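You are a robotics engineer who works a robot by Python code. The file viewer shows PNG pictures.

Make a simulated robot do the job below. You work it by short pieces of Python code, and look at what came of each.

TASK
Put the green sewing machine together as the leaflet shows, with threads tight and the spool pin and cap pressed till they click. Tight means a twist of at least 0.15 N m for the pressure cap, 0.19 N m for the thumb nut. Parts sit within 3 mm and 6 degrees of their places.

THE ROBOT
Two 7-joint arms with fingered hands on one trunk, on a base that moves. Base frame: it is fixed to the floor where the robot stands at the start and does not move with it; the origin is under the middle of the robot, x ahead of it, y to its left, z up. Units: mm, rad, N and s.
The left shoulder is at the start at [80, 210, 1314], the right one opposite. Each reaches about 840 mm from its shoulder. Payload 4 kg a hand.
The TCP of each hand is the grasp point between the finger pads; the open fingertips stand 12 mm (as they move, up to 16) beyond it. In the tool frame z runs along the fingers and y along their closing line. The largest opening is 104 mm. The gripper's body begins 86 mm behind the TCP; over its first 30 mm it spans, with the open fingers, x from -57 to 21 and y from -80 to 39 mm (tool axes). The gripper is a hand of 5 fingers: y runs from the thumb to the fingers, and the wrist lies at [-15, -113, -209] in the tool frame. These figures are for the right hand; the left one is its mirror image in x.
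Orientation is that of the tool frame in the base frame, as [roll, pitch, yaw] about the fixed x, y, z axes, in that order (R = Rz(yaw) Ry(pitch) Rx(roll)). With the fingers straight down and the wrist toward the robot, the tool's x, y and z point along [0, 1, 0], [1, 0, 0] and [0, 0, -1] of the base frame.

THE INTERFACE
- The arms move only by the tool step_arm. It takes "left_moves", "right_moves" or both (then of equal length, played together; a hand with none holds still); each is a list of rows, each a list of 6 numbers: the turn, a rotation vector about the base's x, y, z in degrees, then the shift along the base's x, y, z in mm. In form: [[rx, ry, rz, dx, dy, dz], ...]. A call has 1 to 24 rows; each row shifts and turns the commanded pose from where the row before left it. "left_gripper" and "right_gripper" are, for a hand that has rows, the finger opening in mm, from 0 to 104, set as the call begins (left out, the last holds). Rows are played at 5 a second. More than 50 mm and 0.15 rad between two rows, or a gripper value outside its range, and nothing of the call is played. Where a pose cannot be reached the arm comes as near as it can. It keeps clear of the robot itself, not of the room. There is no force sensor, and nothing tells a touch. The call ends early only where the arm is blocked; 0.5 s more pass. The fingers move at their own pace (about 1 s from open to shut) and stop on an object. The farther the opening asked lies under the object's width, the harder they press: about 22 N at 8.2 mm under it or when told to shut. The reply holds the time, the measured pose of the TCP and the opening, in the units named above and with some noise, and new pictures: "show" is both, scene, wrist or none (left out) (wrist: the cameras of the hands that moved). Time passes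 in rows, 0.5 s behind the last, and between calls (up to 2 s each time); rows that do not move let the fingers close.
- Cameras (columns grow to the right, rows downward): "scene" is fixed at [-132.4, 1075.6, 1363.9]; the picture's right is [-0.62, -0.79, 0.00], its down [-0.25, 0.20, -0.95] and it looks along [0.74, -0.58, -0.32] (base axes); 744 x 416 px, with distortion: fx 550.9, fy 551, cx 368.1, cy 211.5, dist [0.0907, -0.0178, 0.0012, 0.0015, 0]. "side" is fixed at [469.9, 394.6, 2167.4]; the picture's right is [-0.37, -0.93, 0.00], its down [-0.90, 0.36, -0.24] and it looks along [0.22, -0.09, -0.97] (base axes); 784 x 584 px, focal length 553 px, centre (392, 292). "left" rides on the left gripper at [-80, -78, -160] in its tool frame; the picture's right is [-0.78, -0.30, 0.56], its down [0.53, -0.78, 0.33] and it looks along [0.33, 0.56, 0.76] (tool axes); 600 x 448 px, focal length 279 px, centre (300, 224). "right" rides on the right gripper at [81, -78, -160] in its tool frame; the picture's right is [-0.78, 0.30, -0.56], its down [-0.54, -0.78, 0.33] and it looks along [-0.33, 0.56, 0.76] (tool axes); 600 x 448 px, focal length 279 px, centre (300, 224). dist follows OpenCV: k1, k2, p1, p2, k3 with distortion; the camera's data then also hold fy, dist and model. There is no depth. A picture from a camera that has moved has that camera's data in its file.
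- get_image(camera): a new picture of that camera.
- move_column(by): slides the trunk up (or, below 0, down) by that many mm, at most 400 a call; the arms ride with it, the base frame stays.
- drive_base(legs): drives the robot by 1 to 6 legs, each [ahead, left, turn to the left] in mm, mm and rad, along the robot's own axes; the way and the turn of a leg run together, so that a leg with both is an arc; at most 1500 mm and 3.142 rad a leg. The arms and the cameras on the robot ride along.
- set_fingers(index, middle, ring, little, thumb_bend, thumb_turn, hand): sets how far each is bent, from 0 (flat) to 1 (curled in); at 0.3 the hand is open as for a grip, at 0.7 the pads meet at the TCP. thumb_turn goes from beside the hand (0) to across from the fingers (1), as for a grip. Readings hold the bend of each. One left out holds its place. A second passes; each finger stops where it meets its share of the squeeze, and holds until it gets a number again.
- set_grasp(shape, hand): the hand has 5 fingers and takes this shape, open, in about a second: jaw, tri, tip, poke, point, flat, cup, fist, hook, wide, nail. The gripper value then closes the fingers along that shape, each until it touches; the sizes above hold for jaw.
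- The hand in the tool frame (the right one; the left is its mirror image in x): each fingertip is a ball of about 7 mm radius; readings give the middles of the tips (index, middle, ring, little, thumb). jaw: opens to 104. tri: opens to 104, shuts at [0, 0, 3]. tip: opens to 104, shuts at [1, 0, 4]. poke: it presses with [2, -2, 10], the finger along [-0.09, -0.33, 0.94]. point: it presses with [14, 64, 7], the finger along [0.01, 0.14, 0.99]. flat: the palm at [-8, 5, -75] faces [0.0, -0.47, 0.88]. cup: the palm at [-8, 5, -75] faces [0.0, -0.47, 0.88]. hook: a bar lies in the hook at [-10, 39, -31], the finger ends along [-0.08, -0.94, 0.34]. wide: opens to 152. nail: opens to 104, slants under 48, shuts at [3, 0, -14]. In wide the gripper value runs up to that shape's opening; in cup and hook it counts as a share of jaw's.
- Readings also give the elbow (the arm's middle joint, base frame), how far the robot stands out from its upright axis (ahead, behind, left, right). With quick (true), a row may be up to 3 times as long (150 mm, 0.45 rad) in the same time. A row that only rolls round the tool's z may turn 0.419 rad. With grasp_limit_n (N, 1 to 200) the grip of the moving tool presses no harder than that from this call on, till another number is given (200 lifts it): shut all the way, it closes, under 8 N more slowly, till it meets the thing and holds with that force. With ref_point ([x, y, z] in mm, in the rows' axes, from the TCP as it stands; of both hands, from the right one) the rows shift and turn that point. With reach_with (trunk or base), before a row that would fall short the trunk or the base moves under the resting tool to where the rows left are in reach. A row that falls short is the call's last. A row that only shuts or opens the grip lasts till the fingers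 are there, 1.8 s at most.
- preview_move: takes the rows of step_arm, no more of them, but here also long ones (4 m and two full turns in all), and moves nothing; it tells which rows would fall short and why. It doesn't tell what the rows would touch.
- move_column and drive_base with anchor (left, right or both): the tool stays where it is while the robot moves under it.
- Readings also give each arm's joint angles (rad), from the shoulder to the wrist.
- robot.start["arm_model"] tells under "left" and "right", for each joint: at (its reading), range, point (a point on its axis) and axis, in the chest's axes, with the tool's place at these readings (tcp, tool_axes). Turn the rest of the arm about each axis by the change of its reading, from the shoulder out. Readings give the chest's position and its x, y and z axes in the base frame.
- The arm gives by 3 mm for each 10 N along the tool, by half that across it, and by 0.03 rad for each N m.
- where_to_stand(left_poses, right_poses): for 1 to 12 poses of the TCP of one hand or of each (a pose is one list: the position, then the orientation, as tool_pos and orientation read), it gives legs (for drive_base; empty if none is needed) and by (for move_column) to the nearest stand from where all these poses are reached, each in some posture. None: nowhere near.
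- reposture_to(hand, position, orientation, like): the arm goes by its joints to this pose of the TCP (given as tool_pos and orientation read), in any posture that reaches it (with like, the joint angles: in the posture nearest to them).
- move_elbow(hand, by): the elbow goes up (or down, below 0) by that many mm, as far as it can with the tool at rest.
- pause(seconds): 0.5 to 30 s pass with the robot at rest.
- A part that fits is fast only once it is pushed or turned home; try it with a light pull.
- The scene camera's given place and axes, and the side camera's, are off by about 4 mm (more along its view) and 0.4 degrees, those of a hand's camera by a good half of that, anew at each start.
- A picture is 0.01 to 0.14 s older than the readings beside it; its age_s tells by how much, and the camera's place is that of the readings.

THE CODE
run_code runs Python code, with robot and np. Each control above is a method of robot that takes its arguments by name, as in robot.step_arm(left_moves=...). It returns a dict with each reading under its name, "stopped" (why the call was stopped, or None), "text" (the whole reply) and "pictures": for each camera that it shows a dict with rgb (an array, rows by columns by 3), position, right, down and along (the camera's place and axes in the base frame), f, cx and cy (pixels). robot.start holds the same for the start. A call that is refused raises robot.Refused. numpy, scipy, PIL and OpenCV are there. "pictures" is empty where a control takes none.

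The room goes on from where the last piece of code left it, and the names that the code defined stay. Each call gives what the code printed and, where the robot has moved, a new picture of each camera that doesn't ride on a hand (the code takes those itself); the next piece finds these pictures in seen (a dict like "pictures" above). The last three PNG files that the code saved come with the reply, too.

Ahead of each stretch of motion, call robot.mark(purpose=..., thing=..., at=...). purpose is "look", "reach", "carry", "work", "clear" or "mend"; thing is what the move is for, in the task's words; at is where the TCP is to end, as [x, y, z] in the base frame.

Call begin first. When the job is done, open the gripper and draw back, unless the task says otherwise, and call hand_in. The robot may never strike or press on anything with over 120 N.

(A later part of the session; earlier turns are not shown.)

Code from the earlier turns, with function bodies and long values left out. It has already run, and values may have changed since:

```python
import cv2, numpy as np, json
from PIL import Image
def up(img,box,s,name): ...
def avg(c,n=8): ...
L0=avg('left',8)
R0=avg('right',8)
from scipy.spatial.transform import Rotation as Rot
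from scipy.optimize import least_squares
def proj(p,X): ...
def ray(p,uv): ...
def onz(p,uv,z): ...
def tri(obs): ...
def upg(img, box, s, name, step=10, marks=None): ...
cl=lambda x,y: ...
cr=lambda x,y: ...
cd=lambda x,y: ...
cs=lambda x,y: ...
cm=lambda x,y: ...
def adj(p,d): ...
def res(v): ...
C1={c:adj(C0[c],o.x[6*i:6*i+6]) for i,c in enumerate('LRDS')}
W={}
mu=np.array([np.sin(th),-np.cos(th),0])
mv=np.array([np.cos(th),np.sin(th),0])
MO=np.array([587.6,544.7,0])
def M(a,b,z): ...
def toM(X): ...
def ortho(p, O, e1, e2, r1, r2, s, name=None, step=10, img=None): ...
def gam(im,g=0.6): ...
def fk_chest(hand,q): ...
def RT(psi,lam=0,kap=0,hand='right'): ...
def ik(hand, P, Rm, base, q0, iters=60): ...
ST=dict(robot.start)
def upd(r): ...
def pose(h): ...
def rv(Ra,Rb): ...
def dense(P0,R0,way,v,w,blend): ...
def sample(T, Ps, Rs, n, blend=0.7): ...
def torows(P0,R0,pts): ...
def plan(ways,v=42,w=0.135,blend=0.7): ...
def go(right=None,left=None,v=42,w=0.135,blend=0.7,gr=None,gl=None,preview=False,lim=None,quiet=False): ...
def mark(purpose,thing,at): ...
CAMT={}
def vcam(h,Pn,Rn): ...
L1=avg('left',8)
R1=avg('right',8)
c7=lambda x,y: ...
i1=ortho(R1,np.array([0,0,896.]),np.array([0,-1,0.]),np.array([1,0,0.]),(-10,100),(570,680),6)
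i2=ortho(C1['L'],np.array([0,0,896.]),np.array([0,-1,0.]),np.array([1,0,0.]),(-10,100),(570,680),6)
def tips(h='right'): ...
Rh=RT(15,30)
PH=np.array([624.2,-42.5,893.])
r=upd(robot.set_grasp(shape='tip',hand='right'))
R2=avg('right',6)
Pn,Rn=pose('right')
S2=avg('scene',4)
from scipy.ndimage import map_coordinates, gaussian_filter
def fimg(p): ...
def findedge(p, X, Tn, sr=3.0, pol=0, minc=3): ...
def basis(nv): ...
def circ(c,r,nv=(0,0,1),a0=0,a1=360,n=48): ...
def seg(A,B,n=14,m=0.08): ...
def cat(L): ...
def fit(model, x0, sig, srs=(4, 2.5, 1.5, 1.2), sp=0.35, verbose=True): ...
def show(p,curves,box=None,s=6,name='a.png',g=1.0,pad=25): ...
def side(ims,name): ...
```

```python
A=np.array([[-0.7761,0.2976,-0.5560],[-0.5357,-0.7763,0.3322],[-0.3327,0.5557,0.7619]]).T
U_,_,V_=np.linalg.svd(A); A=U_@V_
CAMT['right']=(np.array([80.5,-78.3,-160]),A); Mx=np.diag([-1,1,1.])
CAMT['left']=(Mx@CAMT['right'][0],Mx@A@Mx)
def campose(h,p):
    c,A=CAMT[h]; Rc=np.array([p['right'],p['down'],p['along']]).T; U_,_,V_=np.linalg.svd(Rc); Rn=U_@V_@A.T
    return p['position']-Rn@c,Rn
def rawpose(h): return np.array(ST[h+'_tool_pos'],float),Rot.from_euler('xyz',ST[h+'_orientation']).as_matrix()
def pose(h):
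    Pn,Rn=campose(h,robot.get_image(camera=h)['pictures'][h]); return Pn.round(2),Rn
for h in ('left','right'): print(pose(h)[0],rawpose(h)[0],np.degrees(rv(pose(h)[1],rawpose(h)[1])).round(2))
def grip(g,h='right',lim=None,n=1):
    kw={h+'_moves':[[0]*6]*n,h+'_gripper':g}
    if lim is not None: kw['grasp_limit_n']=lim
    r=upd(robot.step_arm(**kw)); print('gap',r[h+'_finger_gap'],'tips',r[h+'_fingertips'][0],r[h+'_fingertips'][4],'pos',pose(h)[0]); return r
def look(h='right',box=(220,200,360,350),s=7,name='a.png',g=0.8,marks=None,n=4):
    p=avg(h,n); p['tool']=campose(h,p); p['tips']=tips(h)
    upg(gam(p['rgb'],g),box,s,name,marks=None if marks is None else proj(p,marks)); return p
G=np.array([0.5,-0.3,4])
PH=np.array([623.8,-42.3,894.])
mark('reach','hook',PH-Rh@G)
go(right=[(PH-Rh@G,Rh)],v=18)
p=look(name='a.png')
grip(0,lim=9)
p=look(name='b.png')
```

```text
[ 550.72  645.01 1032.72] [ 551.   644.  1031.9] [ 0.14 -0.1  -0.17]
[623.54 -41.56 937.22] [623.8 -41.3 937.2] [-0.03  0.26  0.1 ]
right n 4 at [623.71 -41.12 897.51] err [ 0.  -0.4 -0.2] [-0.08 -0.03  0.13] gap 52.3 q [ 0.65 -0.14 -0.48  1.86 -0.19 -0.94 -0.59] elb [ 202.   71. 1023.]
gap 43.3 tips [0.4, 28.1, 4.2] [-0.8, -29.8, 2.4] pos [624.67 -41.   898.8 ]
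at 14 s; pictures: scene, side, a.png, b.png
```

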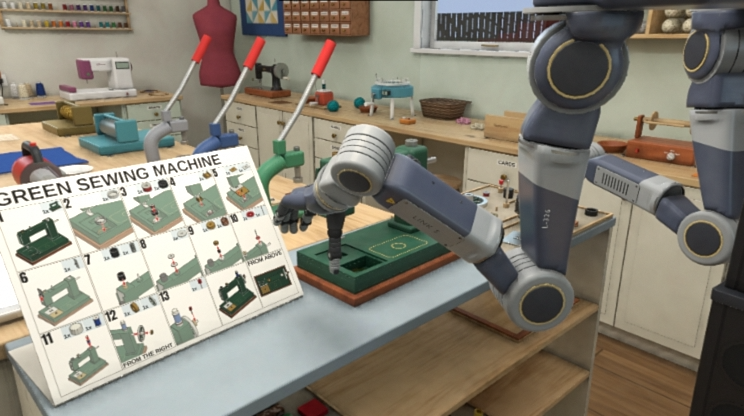

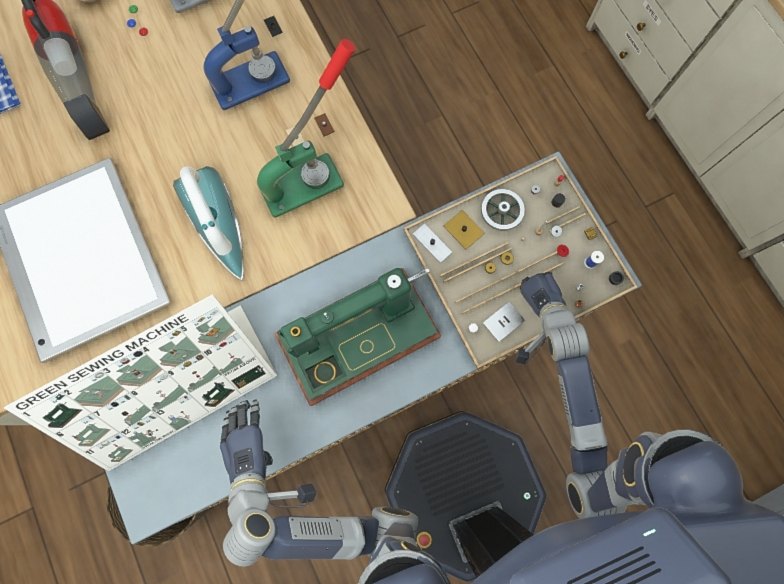

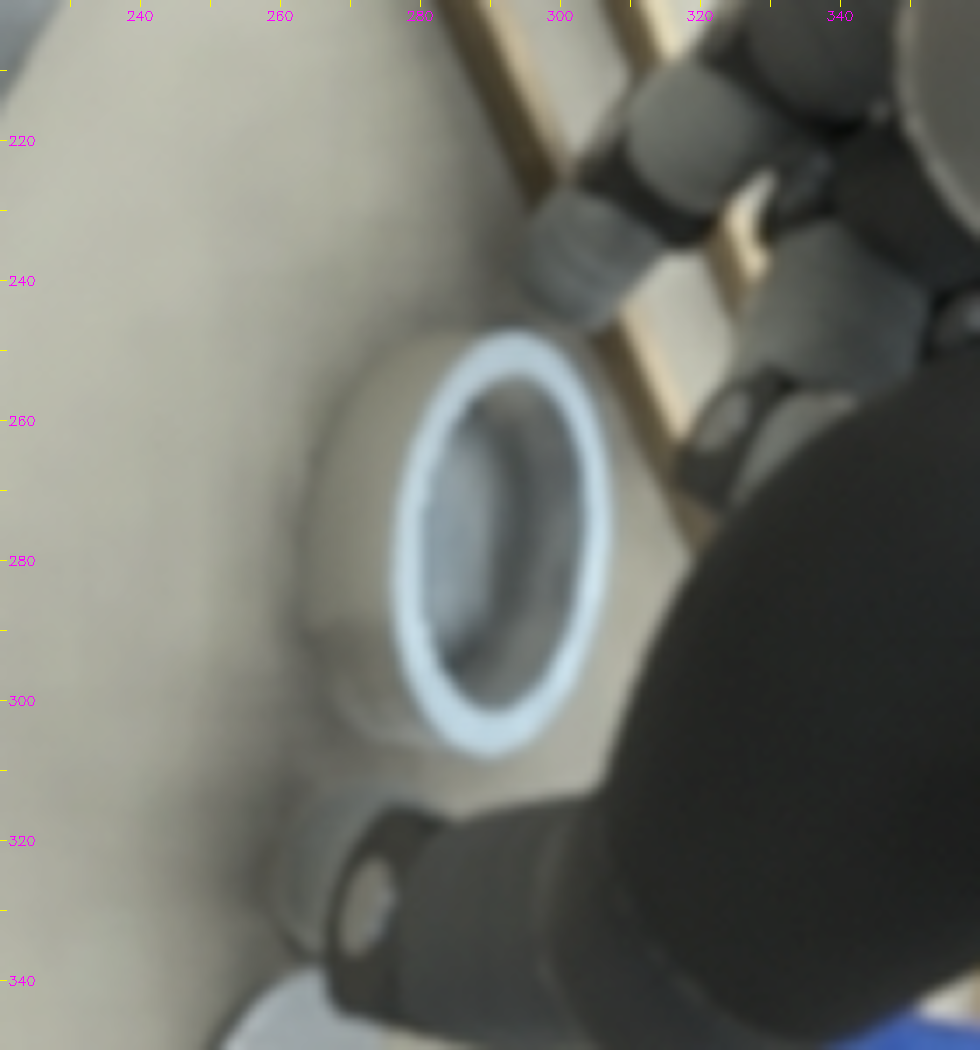

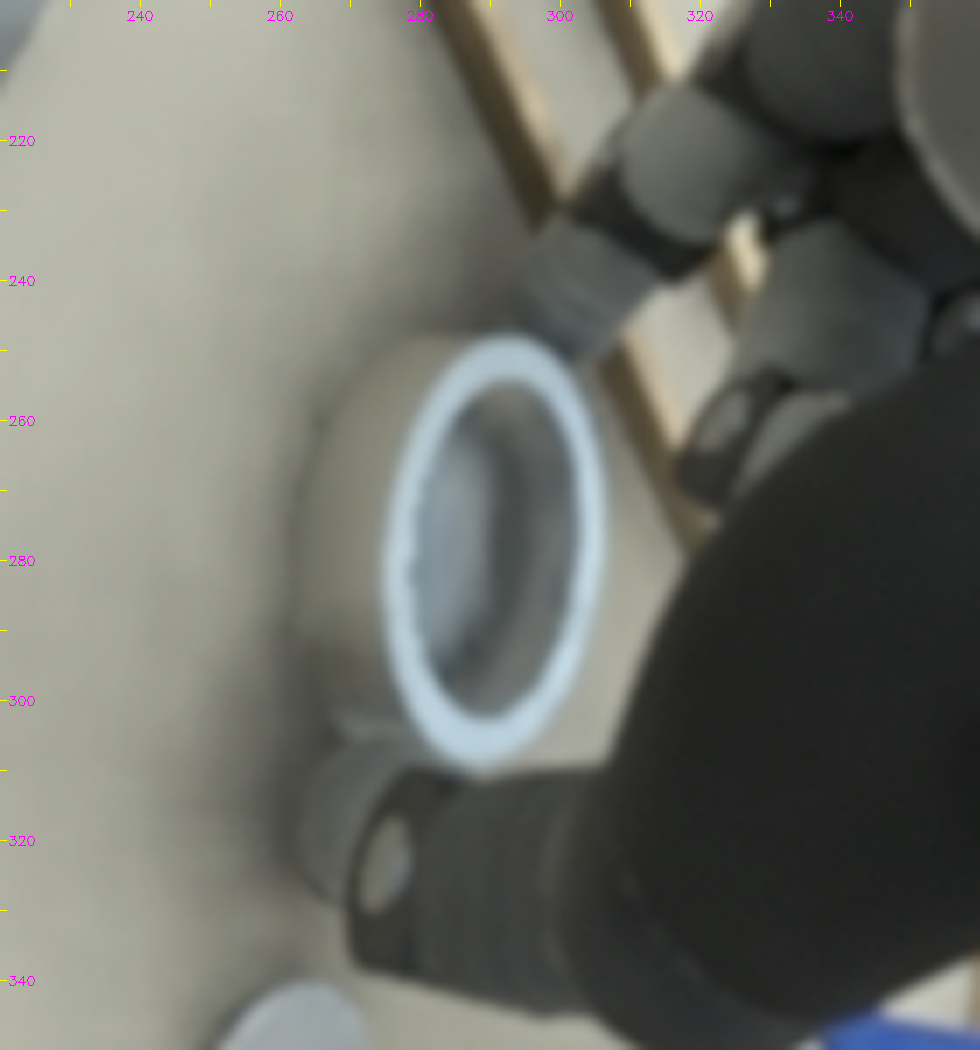

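```python
def caps(a,b,r0,r1,n): return [np.r_[np.array(a)*(1-t)+np.array(b)*t,r0*(1-t)+r1*t] for t in np.linspace(0,1,n)]
def handmodel(gap=40,shape='tip',h='right'):
    y=gap/2+7.5; P_={}
    P_['index']=caps((13,30,-68),(7,min(40+0.42*y,57),-32),12,10,4)+caps((7,min(40+0.42*y,57),-32),(3,min(y+14,58),-12),10,9,3)+caps((3,min(y+14,58),-12),(1,y,4),9,7,3)
    P_['thumb']=caps((8,-42,-95),(6,-38-0.3*y,-55),20,15,3)+caps((6,-38-0.3*y,-55),(2,-min(y+14,60),-18),13,10,4)+caps((2,-min(y+14,60),-18),(0,-y,4),10,7,3)
    L=[]
    for x,dz in ((-8,0),(-27,-3),(-46,-9)):
        if shape=='tip' or (shape=='tri' and x<-10): L+=caps((x,30,-68+dz),(x,29,-24+dz),12,10,4)+caps((x,29,-24+dz),(x,5,-26+dz),10,9,3)+caps((x,5,-26+dz),(x,-6,-48+dz),9,7,2)
        else: L+=caps((x,30,-68+dz),(x,min(40+0.42*y,57),-32+dz),12,10,4)+caps((x,min(40+0.42*y,57),-32+dz),(x,y,4+dz*2),10,7,4)
    P_['others']=L
    P_['palm']=sum([caps((x,22,-74),(x*0.6-6,-50,-118),16,24,5) for x in (7,-17,-41)],[])
    P_['wrist']=caps((-15,-60,-138),(-15,-113,-209),40,52,4)
    c,A=CAMT['right']; P_['camera']=[np.r_[c-10*A[:,2],24]]+caps((20,-85,-175),c-15*A[:,2],10,10,4)
    out={k:np.array(v) for k,v in P_.items()}
    if h=='left':
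        for v in out.values(): v[:,0]*=-1
    return out
BOX={'table':(-520,860,-95,335,700,881),'base':(-9,326,-8,178,880,896),'bed':(-1,318,0,171,896,930.5),'head':(21,79,79,127,1010,1121),'foot':(44,61,91,120,963,1012),'arm':(78,240,82,124,1063,1113),'pillar':(238,292,77,129,930,1116),'plinth':(229,301,66,140,930,943),'shaft':(292,345,96,109,1068,1080)}
CYL={k:[W[k][0],W[k][1],r,885,z] for k,r,z in [('spool',15,934),('pspring',6,908),('tspring',8,897),('case',16,902),('pcap',14,911),('cotter',7,924),('cap',12,897),('pin',4,961),('bobbin',11,896),('dog',15,895),('nut',13,895),('collar',14,893),('hub',14,912),('spk',6,898),('fpk',6,902),('peg',3,896)]}
CYL['wheel']=[850.4,-41.3,53,885,897]; CYL['bush']=[*W['bush'][:2],10,1115,1134]; CYL['stud']=[*W['stud'][:2],4,1110,1146]; CYL['boss']=[*W['boss'][:2],16,1110,1127]
def sdf(X):
    Q=np.stack([(X-MO)@mu,(X-MO)@mv,X[:,2]],1); out={}
    for k,b in BOX.items():
        b=np.array(b,float).reshape(3,2); d=np.maximum(b[:,0]-Q,Q-b[:,1]); out[k]=np.linalg.norm(np.maximum(d,0),axis=1)+np.minimum(d.max(1),0)
    for k,(x,y,r,z0,z1) in CYL.items():
        d=np.stack([np.hypot(X[:,0]-x,X[:,1]-y)-r,np.maximum(z0-X[:,2],X[:,2]-z1)],1); out[k]=np.linalg.norm(np.maximum(d,0),axis=1)+np.minimum(d.max(1),0)
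    e=np.array([149,260.]);Ln=np.linalg.norm(e);e/=Ln; s=(Q[:,1]-88)*e[0]+(Q[:,2]-882)*e[1]; t=-(Q[:,1]-88)*e[1]+(Q[:,2]-882)*e[0]
    d=np.stack([np.maximum(-470-Q[:,0],Q[:,0]+51),np.maximum(-s,s-Ln),t],1); out['leaflet']=np.linalg.norm(np.maximum(d,0),axis=1)+np.minimum(d.max(1),0)
    return out
def base_now(): return (*ST['robot x, y, heading'],ST['chest position'][2])
def check(pts,h='right',gap=40,shape='tip',thr=12,ignore=(),arm=True):
    hm=handmodel(gap,shape,h); best={}; q=ST[h+'_joint angles']; b=base_now(); o='left' if h=='right' else 'right'
    Po,Ro=rawpose(o); oth=np.vstack(list(handmodel(100,'jaw',o).values())); oth=np.c_[Po+oth[:,:3]@Ro.T,oth[:,3]]
    oth=np.vstack([oth,caps(Po+Ro@[15 if o=='left' else -15,-113,-209],ST[o+'_elbow'],50,55,7)])
    worst=0
    for i,(Pn,Rn) in enumerate(pts):
        sp={k:np.c_[Pn+v[:,:3]@Rn.T,v[:,3]] for k,v in hm.items()}
        if arm:
            q,e,el=ik(h,Pn,Rn,b,q); worst=max(worst,e)
            sp['forearm']=np.array(caps(Pn+Rn@[15 if h=='left' else -15,-113,-209],el,48,55,7))
        for k,v in sp.items():
            dd=sdf(v[:,:3]); dd['other hand']=(np.linalg.norm(v[:,None,:3]-oth[None,:,:3],axis=2)-oth[None,:,3]).min(1)
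            for ob,d in dd.items():
                m=(d-v[:,3]).min()
                if ob not in ignore and m<thr and m<best.get((k,ob),(1e9,))[0]: best[(k,ob)]=(round(m,1),i)
    print('clear',len(pts),'ikerr',round(worst,3),{f'{k[0]}/{k[1]}':v for k,v in best.items()},np.round(q,2))
Rp=RT(74,30); PIT=M(53,41.2,0)
P0,R0_=pose('right')
way=[(P0+[0,0,60],Rh),(np.array([590,200,1000.]),RT(45,30)),(PIT+[-10,-20,985],Rp),(PIT+[0,0,955]-Rp@G,Rp)]
pts=go(right=way,preview=True); check(pts['right'],gap=43,thr=25)
check([(PIT+[0,0,920]-Rp@G,Rp)],gap=48,thr=25)
```

```text
17 every row is in reach
right fingertips at the last pose, as now bent (base frame): [[642.0, 524.0, 955.0], [616.0, 498.0, 1004.0], [625.0, 492.0, 1019.0], [631.0, 489.0, 1031.0], [626.0, 468.0, 957.0]]
clear 17 ikerr 0.0 {'index/table': (np.float64(20.9), 0), 'thumb/table': (np.float64(21.4), 0), 'others/head': (np.float64(-3.6), 16), 'others/arm': (np.float64(24.0), 14), 'others/foot': (np.float64(10.7), 16), 'palm/head': (np.float64(16.0), 16), 'index/bed': (np.float64(17.3), 16), 'thumb/bed': (np.float64(17.8), 16)} [-0.46  0.81 -0.95  1.15  0.13 -1.03 -0.03]
clear 1 ikerr 0.0 {'index/base': (np.float64(16.8), 0), 'index/bed': (np.float64(-17.8), 0), 'thumb/base': (np.float64(17.2), 0), 'thumb/bed': (np.float64(-17.2), 0), 'others/bed': (np.float64(8.0), 0), 'others/head': (np.float64(10.4), 0), 'others/foot': (np.float64(10.7), 0), 'palm/head': (np.float64(16.0), 0)} [-0.43  0.83 -1.12  1.08  0.16 -0.93  0.08]
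at 14 s; pictures: scene, side
```

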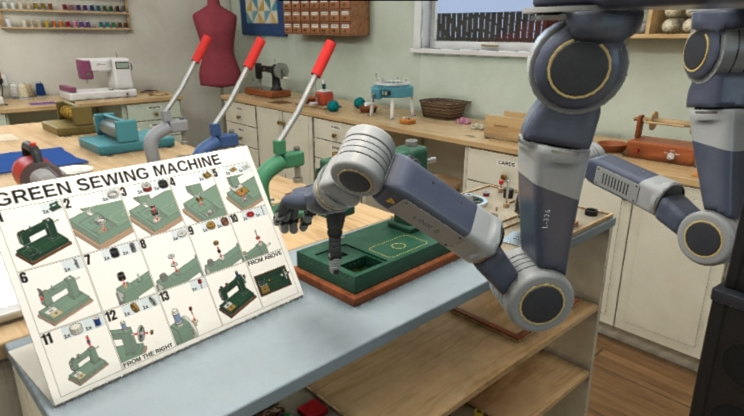

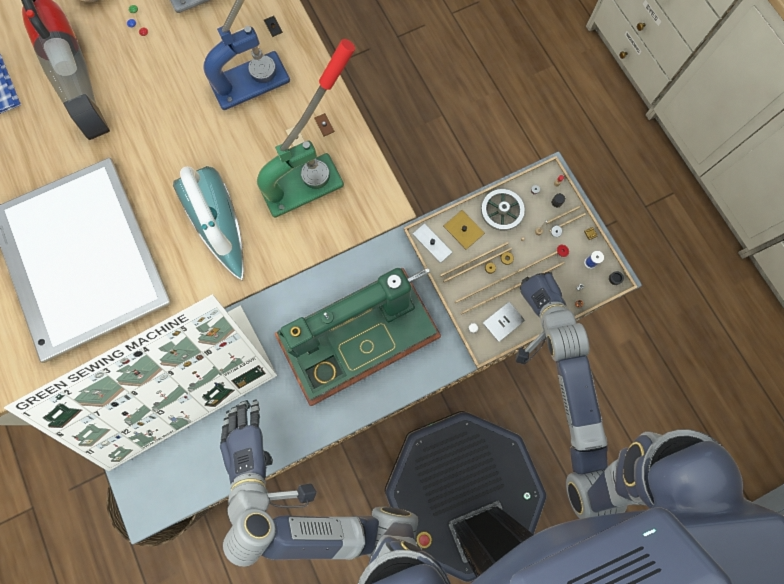

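```python
Rp=RT(86,30)
way=[(P0+[0,0,60],Rh,30),(np.array([585,200,1000.]),RT(48,30)),(M(70,0,965),Rp),(M(53,36,947)-Rp@G,Rp,20)]
pts=plan({'right':way}); check(pts['right'],gap=43,thr=20)
mark('carry','hook',way[-1][0])
go(right=way)
pr=look('right',(180,150,420,390),5,'a.png'); pl=look('left',(380,60,580,270),6,'b.png',g=0.65)
print(ST['right_finger_gap'],tips())
```

```text
clear 18 ikerr 0.0 {'index/table': (np.float64(17.8), 0), 'thumb/table': (np.float64(18.3), 0), 'index/bed': (np.float64(9.3), 17), 'thumb/bed': (np.float64(9.8), 17), 'others/head': (np.float64(7.9), 17)} [-0.37  0.78 -0.99  1.19  0.31 -0.92 -0.31]
right n 18 at [626.33 497.69 950.4 ] err [-1.7  1.  -0.3] [0.16 0.4  0.17] gap 33.4 q [-0.37  0.78 -0.98  1.21  0.31 -0.93 -0.32] elb [ 451.  103. 1094.]
33.4 [[  0.2  23.5   4. ]
 [ -7.9  -2.4 -59.8]
 [-24.9  -5.2 -65.9]
 [-37.   -5.7 -69.5]
 [  0.  -26.9   3. ]]
at 18 s; pictures: scene, side, a.png, b.png
```

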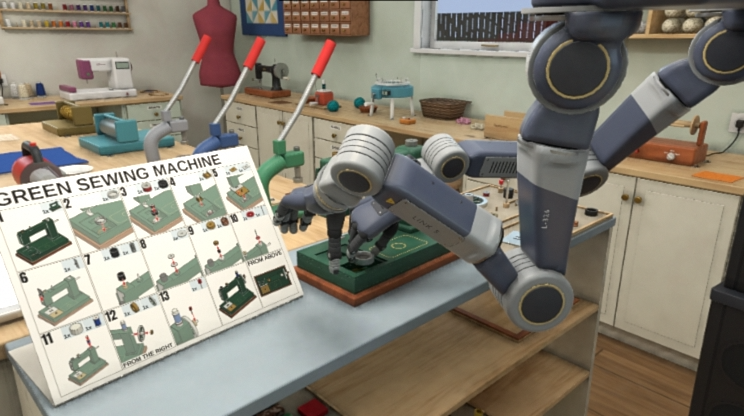

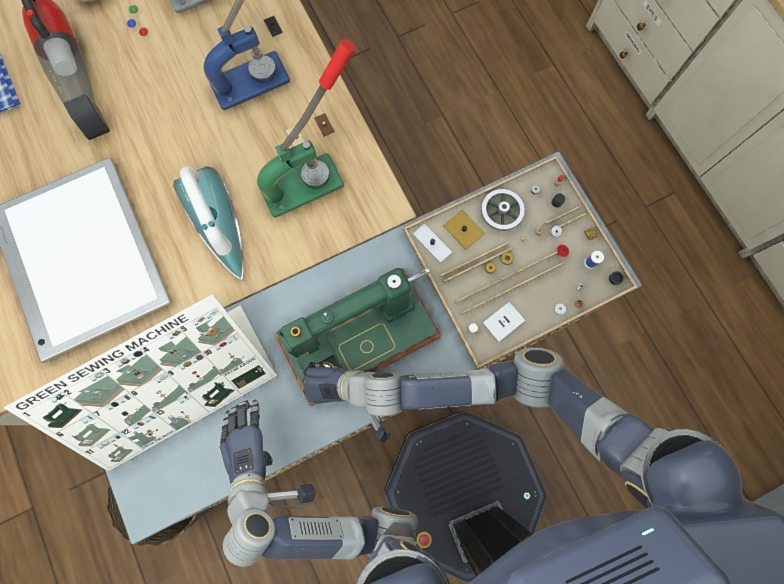

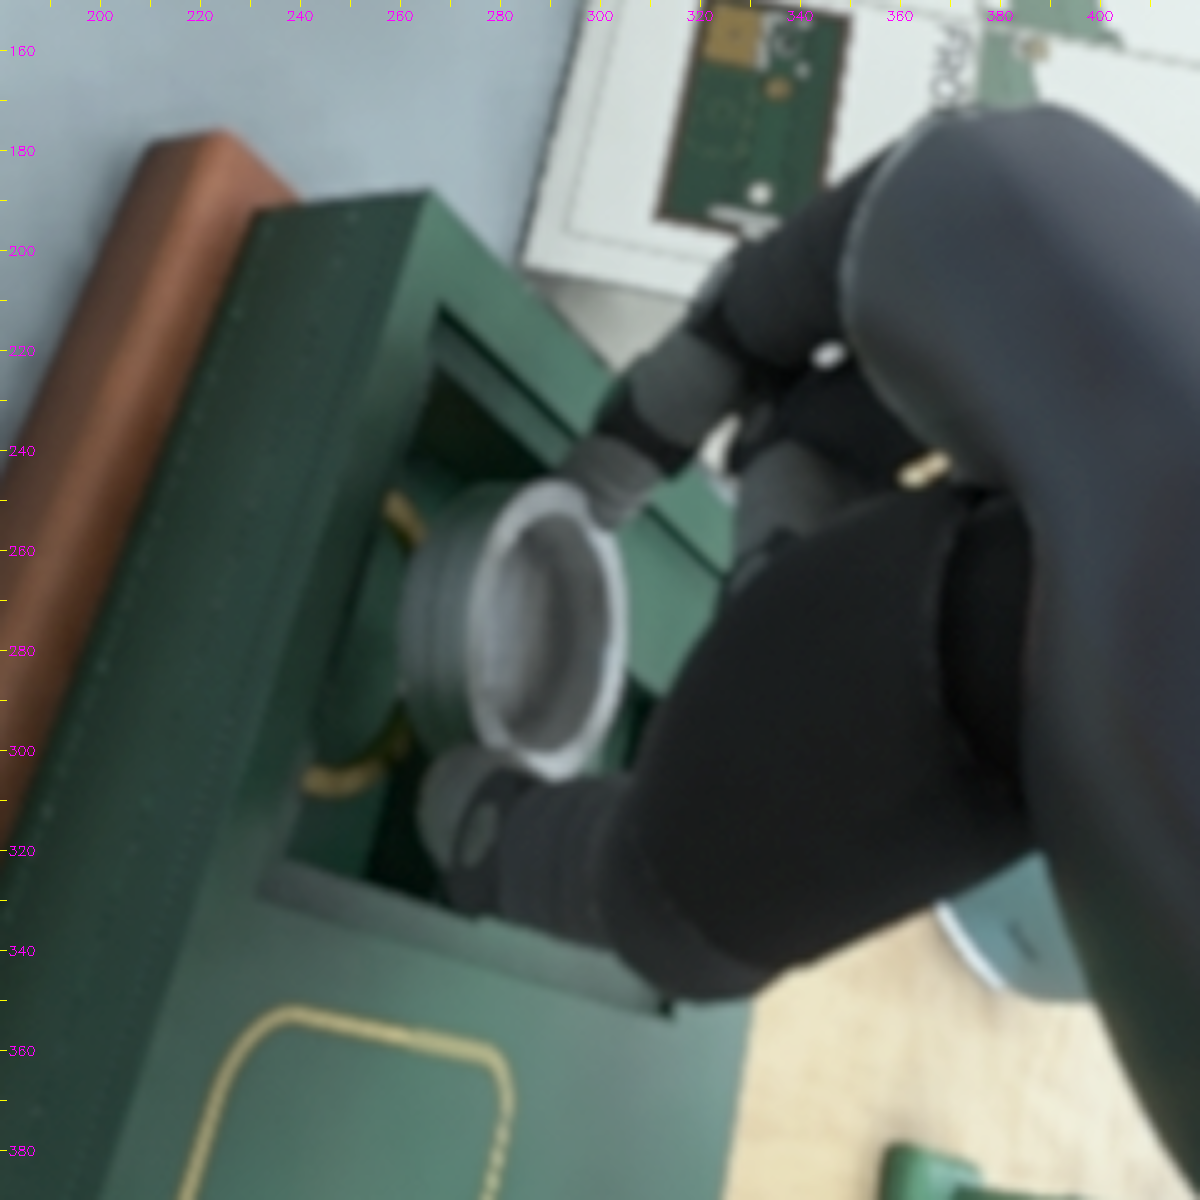

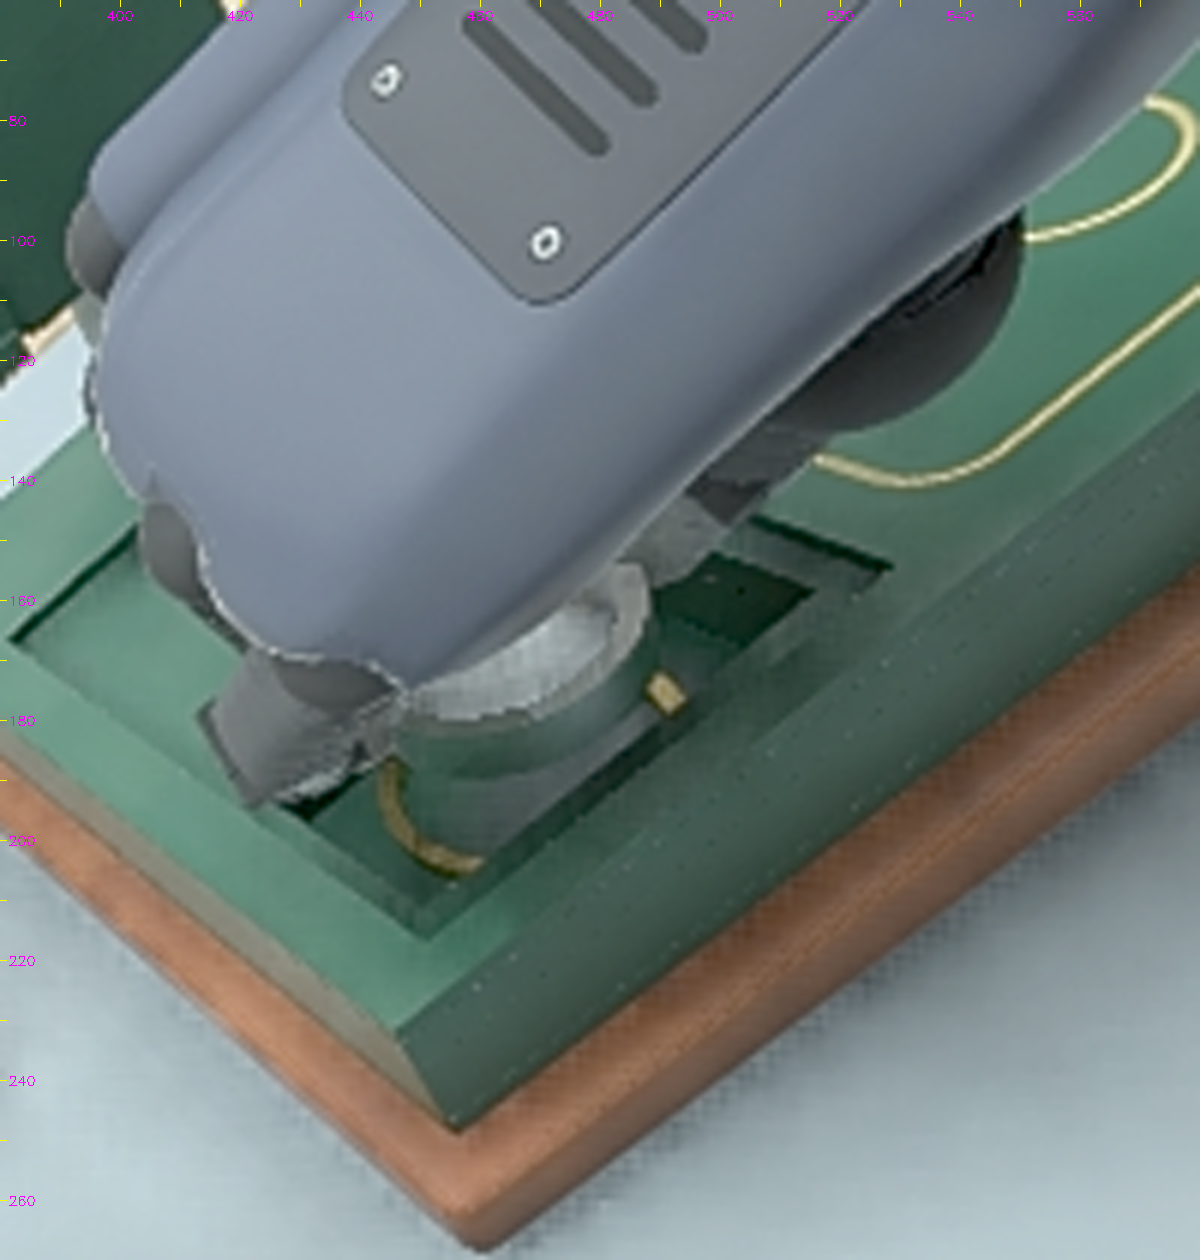

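```python
def rect(a0,a1,b0,b1,z,which='FRBL',n=14):
    c={'F':((a0,b0),(a1,b0)),'R':((a1,b0),(a1,b1)),'B':((a1,b1),(a0,b1)),'L':((a0,b1),(a0,b0))}
    return [seg(M(*c[k][0],z),M(*c[k][1],z),n) for k in which]
def tiltn(u,v): n=np.array([u,v,1.]); return n/np.linalg.norm(n)
def cyl_sil(p,c0,c1,r,n=8):
    ax=np.asarray(c1,float)-c0; ax/=np.linalg.norm(ax); v=p['position']-c0; v=v-ax*(v@ax); d=np.linalg.norm(v); v/=d; s=np.cross(ax,v); ca=r/d; sa=np.sqrt(1-ca*ca)
    return [seg(c0+r*(ca*v+sg*sa*s),c1+r*(ca*v+sg*sa*s),n) for sg in (1,-1)]
def facing(p,c,nv=(0,0,1)):
    e1,e2,_=basis(nv); d=p['position']-c; return np.degrees(np.arctan2(d@e2,d@e1))
Pn,Rn=pr['tool']; c0=Pn+Rn@G+[0,0,2]
def mh(x):
    nv=tiltn(x[3],x[4]); f=facing(pl,x[:3]); fr=facing(pr,x[:3])
    return [(pr,circ(x[:3],x[5],nv,fr-60,fr+60,16),-1),(pr,circ(x[:3],x[5],nv,fr+100,fr+250,16),-1),(pr,circ(x[:3],x[5]-4,nv,fr+80,fr+290,24),1),(pl,circ(x[:3],x[5],nv,f-60,f+110,24),-1)]
x=fit(mh,[*c0,0,0,21],[4,4,4,.2,.2,.2],srs=(5,3,2,1.5)); print(toM(x[:3]),Rn.T@(x[:3]-Pn))
nv=tiltn(x[3],x[4]); cur=[circ(x[:3],21,nv),circ(x[:3]-10.5*nv,21,nv),Pn+tips()[[0,4]]@Rn.T]+rect(17,89,17.2,65.2,927.5)+rect(12,95.2,10,132.3,930.5)+rect(-1,318,0.8,171,930.5,n=40)+[circ(M(53,41.2,907.5),24.5)]
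side([show(pr,cur,(210,180,340,360),6,None,g=0.7),show(pl,cur,(410,130,540,250),6,None,g=0.6)],'a.png')
```

```text
fit [6.2721e+02 4.9569e+02 9.5034e+02 6.0000e-02 3.0000e-02 2.1470e+01] sd [0.35 0.15 0.23 0.01 0.01 0.14] n 36 med 0.29
[ 53.32424432  33.57642808 950.34260334] [-0.85550159 -1.9306836   0.54735651]
at 18 s; pictures: a.png
```

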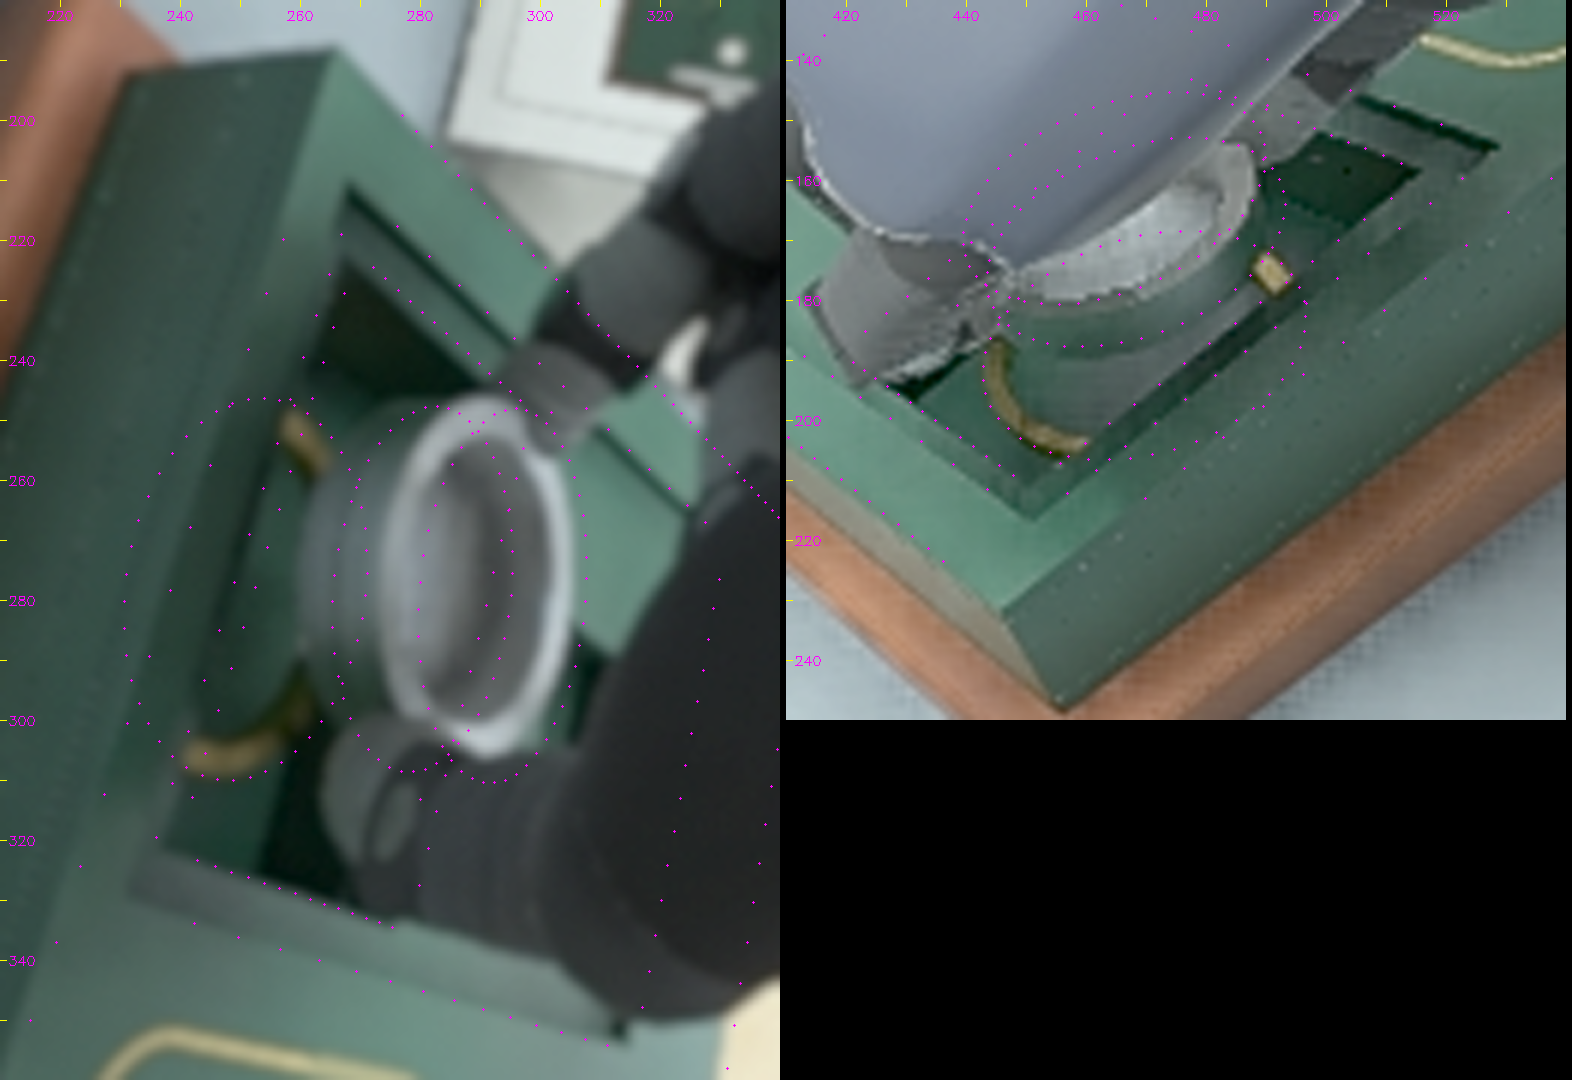

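```python
def adjc(p,d):
    # small pose change: shift d[:3] (mm), turn d[3:6] (mrad) about the camera
    q=dict(p); fimg(p); q['g']=p['g']; Rm=Rot.from_rotvec(np.array(d[3:6])/1000).as_matrix()
    q['position']=p['position']+d[:3]
    for k in ['right','down','along']: q[k]=Rm@p[k]
    return q
def mh(x):
    nv=tiltn(x[3],x[4]); f=facing(pl,x[:3]); fr=facing(pr,x[:3])
    return [(pr,circ(x[:3],x[5],nv,fr-60,fr+300,40),1),(pr,circ(x[:3],x[5]-4,nv,fr+70,fr+290,24),-1),(pl,circ(x[:3],x[5],nv,f-60,f+110,24),1)]
x=fit(mh,[*c0,0,0,21],[4,4,4,.2,.2,.3],srs=(5,3,2,1.5)); print(toM(x[:3]),Rn.T@(x[:3]-Pn),x[3:])
nv=tiltn(x[3],x[4]); cur=[circ(x[:3],x[5],nv),circ(x[:3]-10.5*nv,x[5],nv),Pn+tips()[[0,4]]@Rn.T]
side([show(pr,cur,(245,225,325,335),9,None,g=0.7),show(pl,cur,(420,130,510,210),9,None,g=0.6)],'a.png')
```

```text
fit [ 6.2786e+02  4.9733e+02  9.4591e+02 -3.0000e-02  1.0000e-02  2.0400e+01] sd [0.21 0.09 0.15 0.01 0.01 0.08] n 83 med 0.51
[ 51.77399698  34.4126913  945.91225027] [ 0.86698068 -0.26309419  4.66837964] [-3.42160739e-02  1.28580768e-02  2.03985342e+01]
at 18 s; pictures: a.png
```

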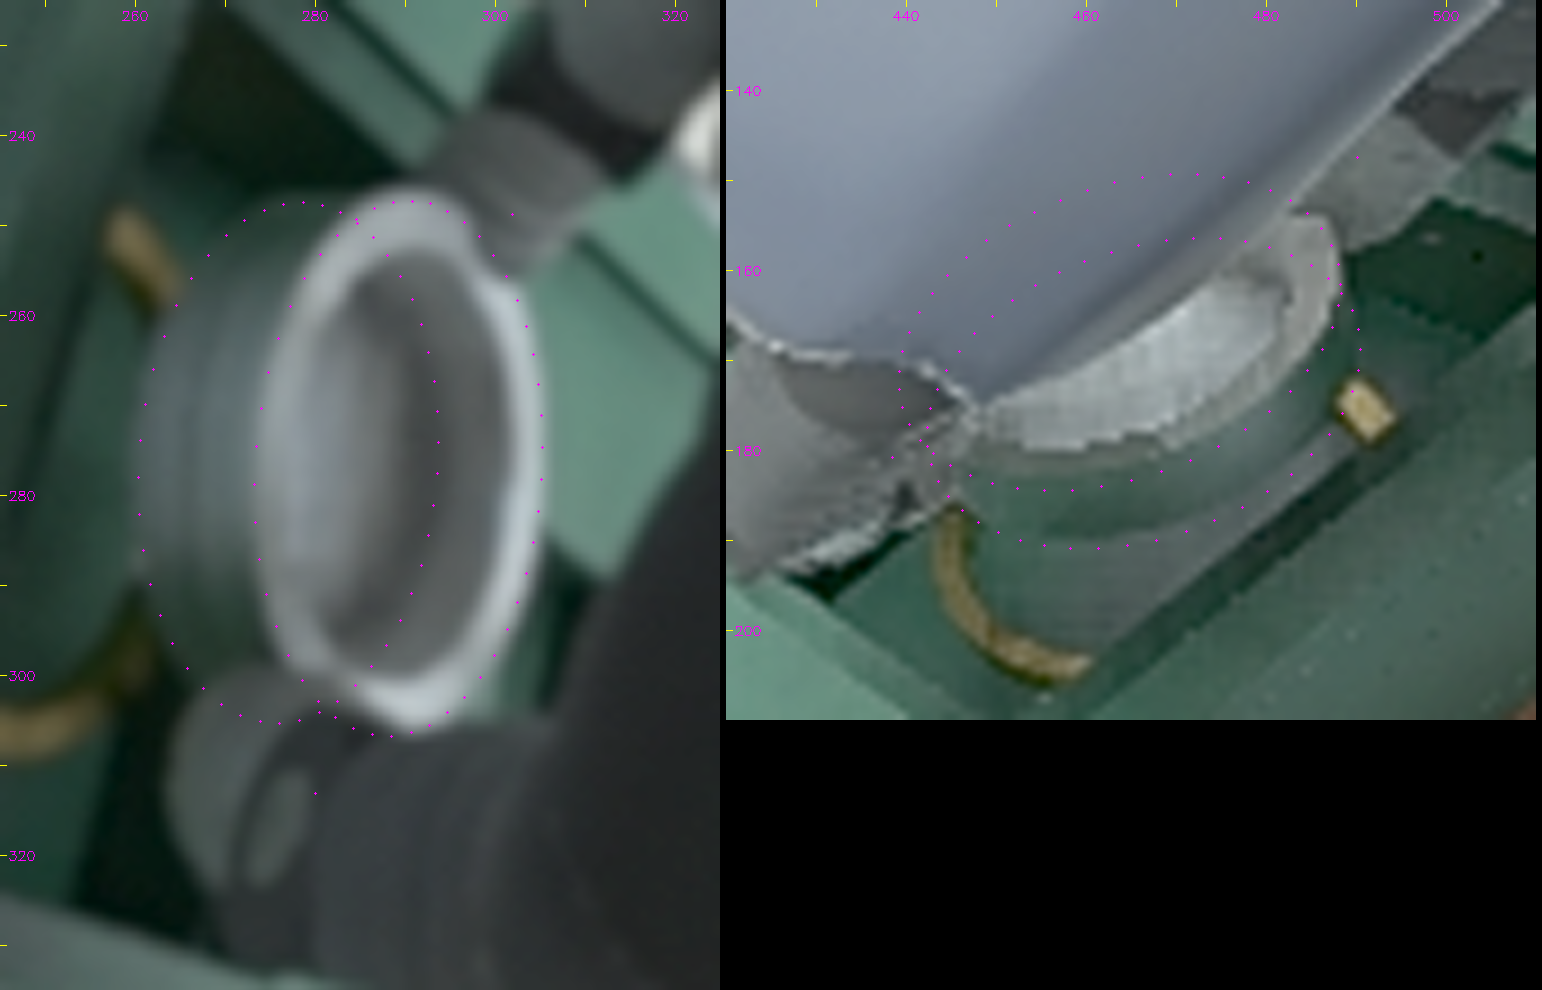

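```python
np.set_printoptions(suppress=True,linewidth=170,precision=3)
BM=dict(rw=41.6,rb0=10,rb1=132.3,pw=35.9,pb0=17.3,pb1=65.1,kw=13.3,kb0=91.5,kb1=113.4,a0=-1.5,b0=0.8,b1=171,zr=927.5,zf=905,zk=921,ro=24.3,zo=907.5,zb=896.5)
def bededges(B=None):
    B=B or BM; E={}
    for k,e in zip('FRBL',rect(53-B['rw'],53+B['rw'],B['rb0'],B['rb1'],930.5,n=20)): E['r'+k]=e
    for k,e in zip('FRBL',rect(53-B['rw'],53+B['rw'],B['rb0'],B['rb1'],B['zr'],n=20)): E['rl'+k]=e
    for k,e in zip('FRBL',rect(53-B['pw'],53+B['pw'],B['pb0'],B['pb1'],B['zr'])): E['p'+k]=e
    for k,e in zip('FRBL',rect(53-B['kw'],53+B['kw'],B['kb0'],B['kb1'],B['zr'],n=8)): E['k'+k]=e
    E['bF']=seg(M(B['a0'],B['b0'],930.5),M(200,B['b0'],930.5),30,0.02); E['bL']=seg(M(B['a0'],B['b1'],930.5),M(B['a0'],B['b0'],930.5),24,0.02)
    E['bB']=seg(M(60,B['b1'],930.5),M(B['a0'],B['b1'],930.5),10); E['bV']=seg(M(B['a0'],B['b0'],930.5),M(B['a0'],B['b0'],B['zb']),8)
    E['bFl']=seg(M(B['a0'],B['b0'],B['zb']),M(200,B['b0'],B['zb']),30,0.02)
    return E
ks=list(BM)
def m1(x):
    B=dict(zip(ks,x[6:])); c=adjc(L1,x[:6]); E=bededges(B); cb=(B['pb0']+B['pb1'])/2
    L=[(c,E[k]) for k in ['rF','rL','pF','pR','pB','pL','kF','kR','kB','kL','bF','bL','bB','bV','bFl']]
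    L+=[(c,E['rR'],-1),(c,E['rB'],-1),(c,E['rlR'],1),(c,E['rlB'],1)]
    L+=[(c,circ(M(53,cb,B['zo']),B['ro'],(0,0,1),-100,110,30),1),(c,seg(M(53+B['pw'],B['pb1'],B['zf']),M(53+B['pw'],35,B['zf']),8)),(c,seg(M(53+B['pw'],B['pb1'],B['zf']),M(70,B['pb1'],B['zf']),6)),(c,seg(M(53+B['kw'],B['kb1'],B['zk']),M(44,B['kb1'],B['zk']),8))]
    return L
x=fit(m1,[0]*6+[BM[k] for k in ks],[.5]*3+[2]*3+[1]*len(ks),srs=(2,1.5,1.2))
BM=dict(zip(ks,x[6:].round(2))); L1c=adjc(L1,x[:6]); print(BM)
def register(p,keys,extra=[],sig=(0.8,2.5),srs=(3,2,1.5),verbose=True):
    E=bededges()
    def m(x):
        c=adjc(p,x); L=[]
        for k in keys:
            if isinstance(k,str): k=(k,0,None,0)
            e=E[k[0]]; L.append((c,(e[0][k[1]:k[2]],e[1][k[1]:k[2]]),k[3]))
        return L+[(c,)+tuple(e) for e in extra]
    x=fit(m,np.zeros(6),[sig[0]]*3+[sig[1]]*3,srs=srs,verbose=verbose); return adjc(p,x)
prc=register(pr,['bF','bV','bFl',('bL',16,None,0),('rL',14,None,-1),('pL',9,None,0),'pF',('pR',0,8,0),'rR'])
plc=register(pl,['bF','bV','bFl','bL','rF','rL','pF'])
def mh(x):
    nv=tiltn(x[3],x[4]); f=facing(plc,x[:3]); fr=facing(prc,x[:3])
    return [(prc,circ(x[:3],x[5],nv,fr-50,fr+300,40),1),(prc,circ(x[:3],x[5]-4.3,nv,fr+70,fr+290,30),-1),(plc,circ(x[:3],x[5],nv,f-40,f+110,24),1),(plc,circ(x[:3]-10.5*nv,x[5],nv,f-50,f+50,12))]
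x=fit(mh,[628,497,946.5,0,.05,21],[4,4,4,.2,.2,.3],srs=(3,2,1.5)); print(toM(x[:3]),Rn.T@(x[:3]-Pn),x[3:])
nv=tiltn(x[3],x[4]); cur=[circ(x[:3],x[5],nv),circ(x[:3]-10.5*nv,x[5],nv),Pn+tips()[[0,4]]@Rn.T]+list(bededges().values())
side([show(prc,cur,(225,180,325,340),7,None,g=0.7),show(plc,cur,(420,130,530,250),7,None,g=0.6)],'a.png')
```

```text
fit [  0.1    0.1   -0.17   1.76   0.42  -2.26  41.79   9.29 132.63  36.04  17.28  65.23  13.5   91.11 113.58  -2.28   0.82 171.02 926.86 902.99 919.26  23.98 907.35 895.72] sd [0.43 0.37 0.43 1.07 1.1  0.69 0.09 0.31 0.41 0.09 0.31 0.34 0.11 0.39 0.42 0.12 0.31 0.51 0.12 0.24 0.3  0.11 0.23 0.2 ] n 346 med 0.07
{'rw': np.float64(41.79), 'rb0': np.float64(9.29), 'rb1': np.float64(132.63), 'pw': np.float64(36.04), 'pb0': np.float64(17.28), 'pb1': np.float64(65.23), 'kw': np.float64(13.5), 'kb0': np.float64(91.11), 'kb1': np.float64(113.58), 'a0': np.float64(-2.28), 'b0': np.float64(0.82), 'b1': np.float64(171.02), 'zr': np.float64(926.86), 'zf': np.float64(902.99), 'zk': np.float64(919.26), 'ro': np.float64(23.98), 'zo': np.float64(907.35), 'zb': np.float64(895.72)}
fit [ 0.34 -0.05  1.38  0.57  1.39  1.02] sd [0.29 0.33 0.25 1.3  1.71 1.11] n 107 med 0.21
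fit [ 0.01  0.16 -0.43  2.14 -0.36 -2.43] sd [0.59 0.49 0.52 1.52 1.55 0.89] n 122 med 0.13
fit [627.7  497.42 947.29  -0.02   0.02  20.66] sd [0.16 0.07 0.12 0.   0.   0.07] n 99 med 0.26
[ 51.661  34.269 947.294] [ 0.326 -0.176  3.387] [-0.021  0.017 20.664]
at 18 s; pictures: a.png
```

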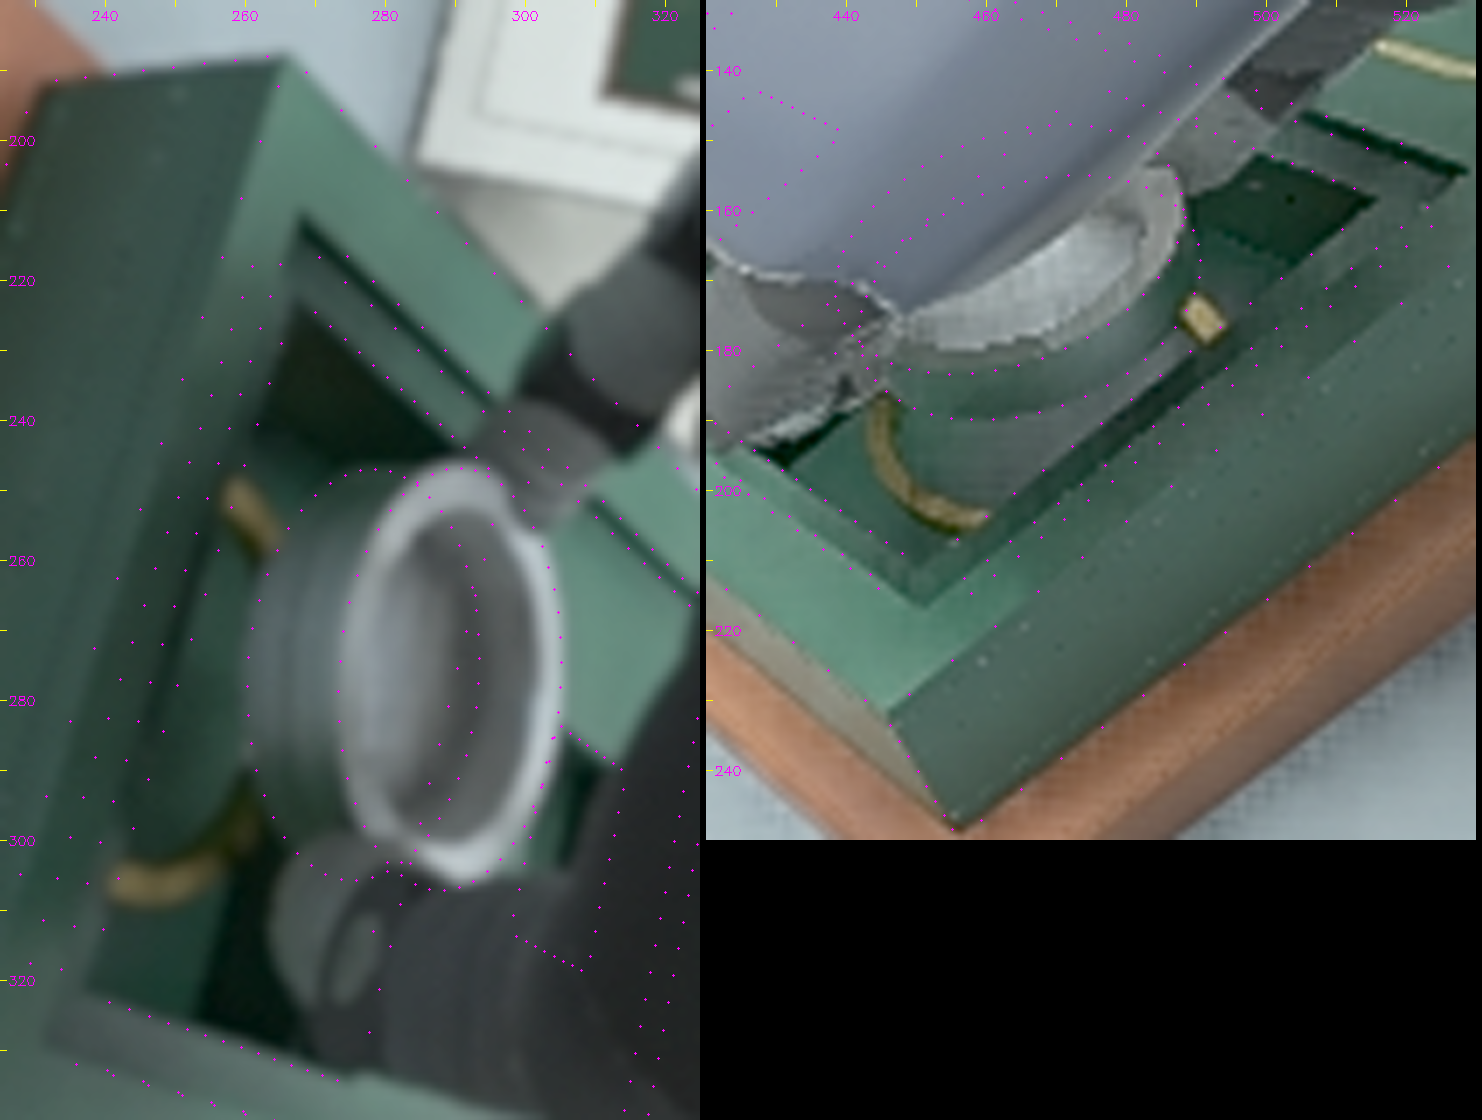

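```python
def pitdist(X):
    Q=np.stack([(X-MO)@mu,(X-MO)@mv,X[:,2]],1)
    dh=np.minimum(np.minimum(Q[:,0]-17,89-Q[:,0]),np.minimum(Q[:,1]-17.3,65.2-Q[:,1])); dz=Q[:,2]-927
    return np.where(dh>0,np.where(dz>0,np.hypot(dh,dz),dh),dz)
def fingers(y):
    return np.array(caps((3,y+12,-14),(1,y,4),9,7,10)+caps((2,-y-8,-18),(0,-y,4),10,7,10))
for psi in (70,78,86,96,106,116,124):
    out=[]
    for z in (926,924,922,920,918,916):
        Rn_=RT(psi,30); Pn_=M(53,41.2,z)-Rn_@G; f=fingers(28); X=Pn_+f[:,:3]@Rn_.T; d=pitdist(X)-f[:,3]
        out.append((round(d[:10].min(),1),round(d[10:].min(),1)))
    print(psi,[(float(a),float(b)) for a,b in out])
upg(gam(avg('scene',6)['rgb'],0.7),(330,205,410,285),12,'a.png');
```

```text
70 [(-1.5, 0.6), (-3.0, -1.0), (-4.7, -2.3), (-6.0, -3.9), (-7.8, -5.2), (-8.5, -6.8)]
78 [(-2.2, 1.8), (-3.8, 1.1), (-5.1, 0.2), (-6.9, -1.3), (-7.9, -2.7), (-9.9, -4.1)]
86 [(-2.6, 0.5), (-4.1, -0.4), (-5.6, -1.3), (-7.1, -2.1), (-7.9, -3.0), (-9.9, -3.8)]
96 [(-2.5, -0.3), (-3.9, -1.4), (-5.3, -2.5), (-6.8, -3.5), (-7.9, -4.5), (-9.9, -5.7)]
106 [(-1.7, -0.4), (-3.0, -1.7), (-4.3, -2.9), (-5.5, -4.1), (-6.9, -5.2), (-8.3, -6.5)]
116 [(0.0, 0.0), (-1.1, -1.2), (-2.3, -2.5), (-3.4, -3.9), (-4.7, -5.1), (-6.4, -6.5)]
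124 [(-1.4, 1.0), (-2.8, -0.5), (-4.5, -1.8), (-5.8, -3.2), (-7.6, -4.6), (-8.5, -5.8)]
at 18 s; pictures: a.png
```

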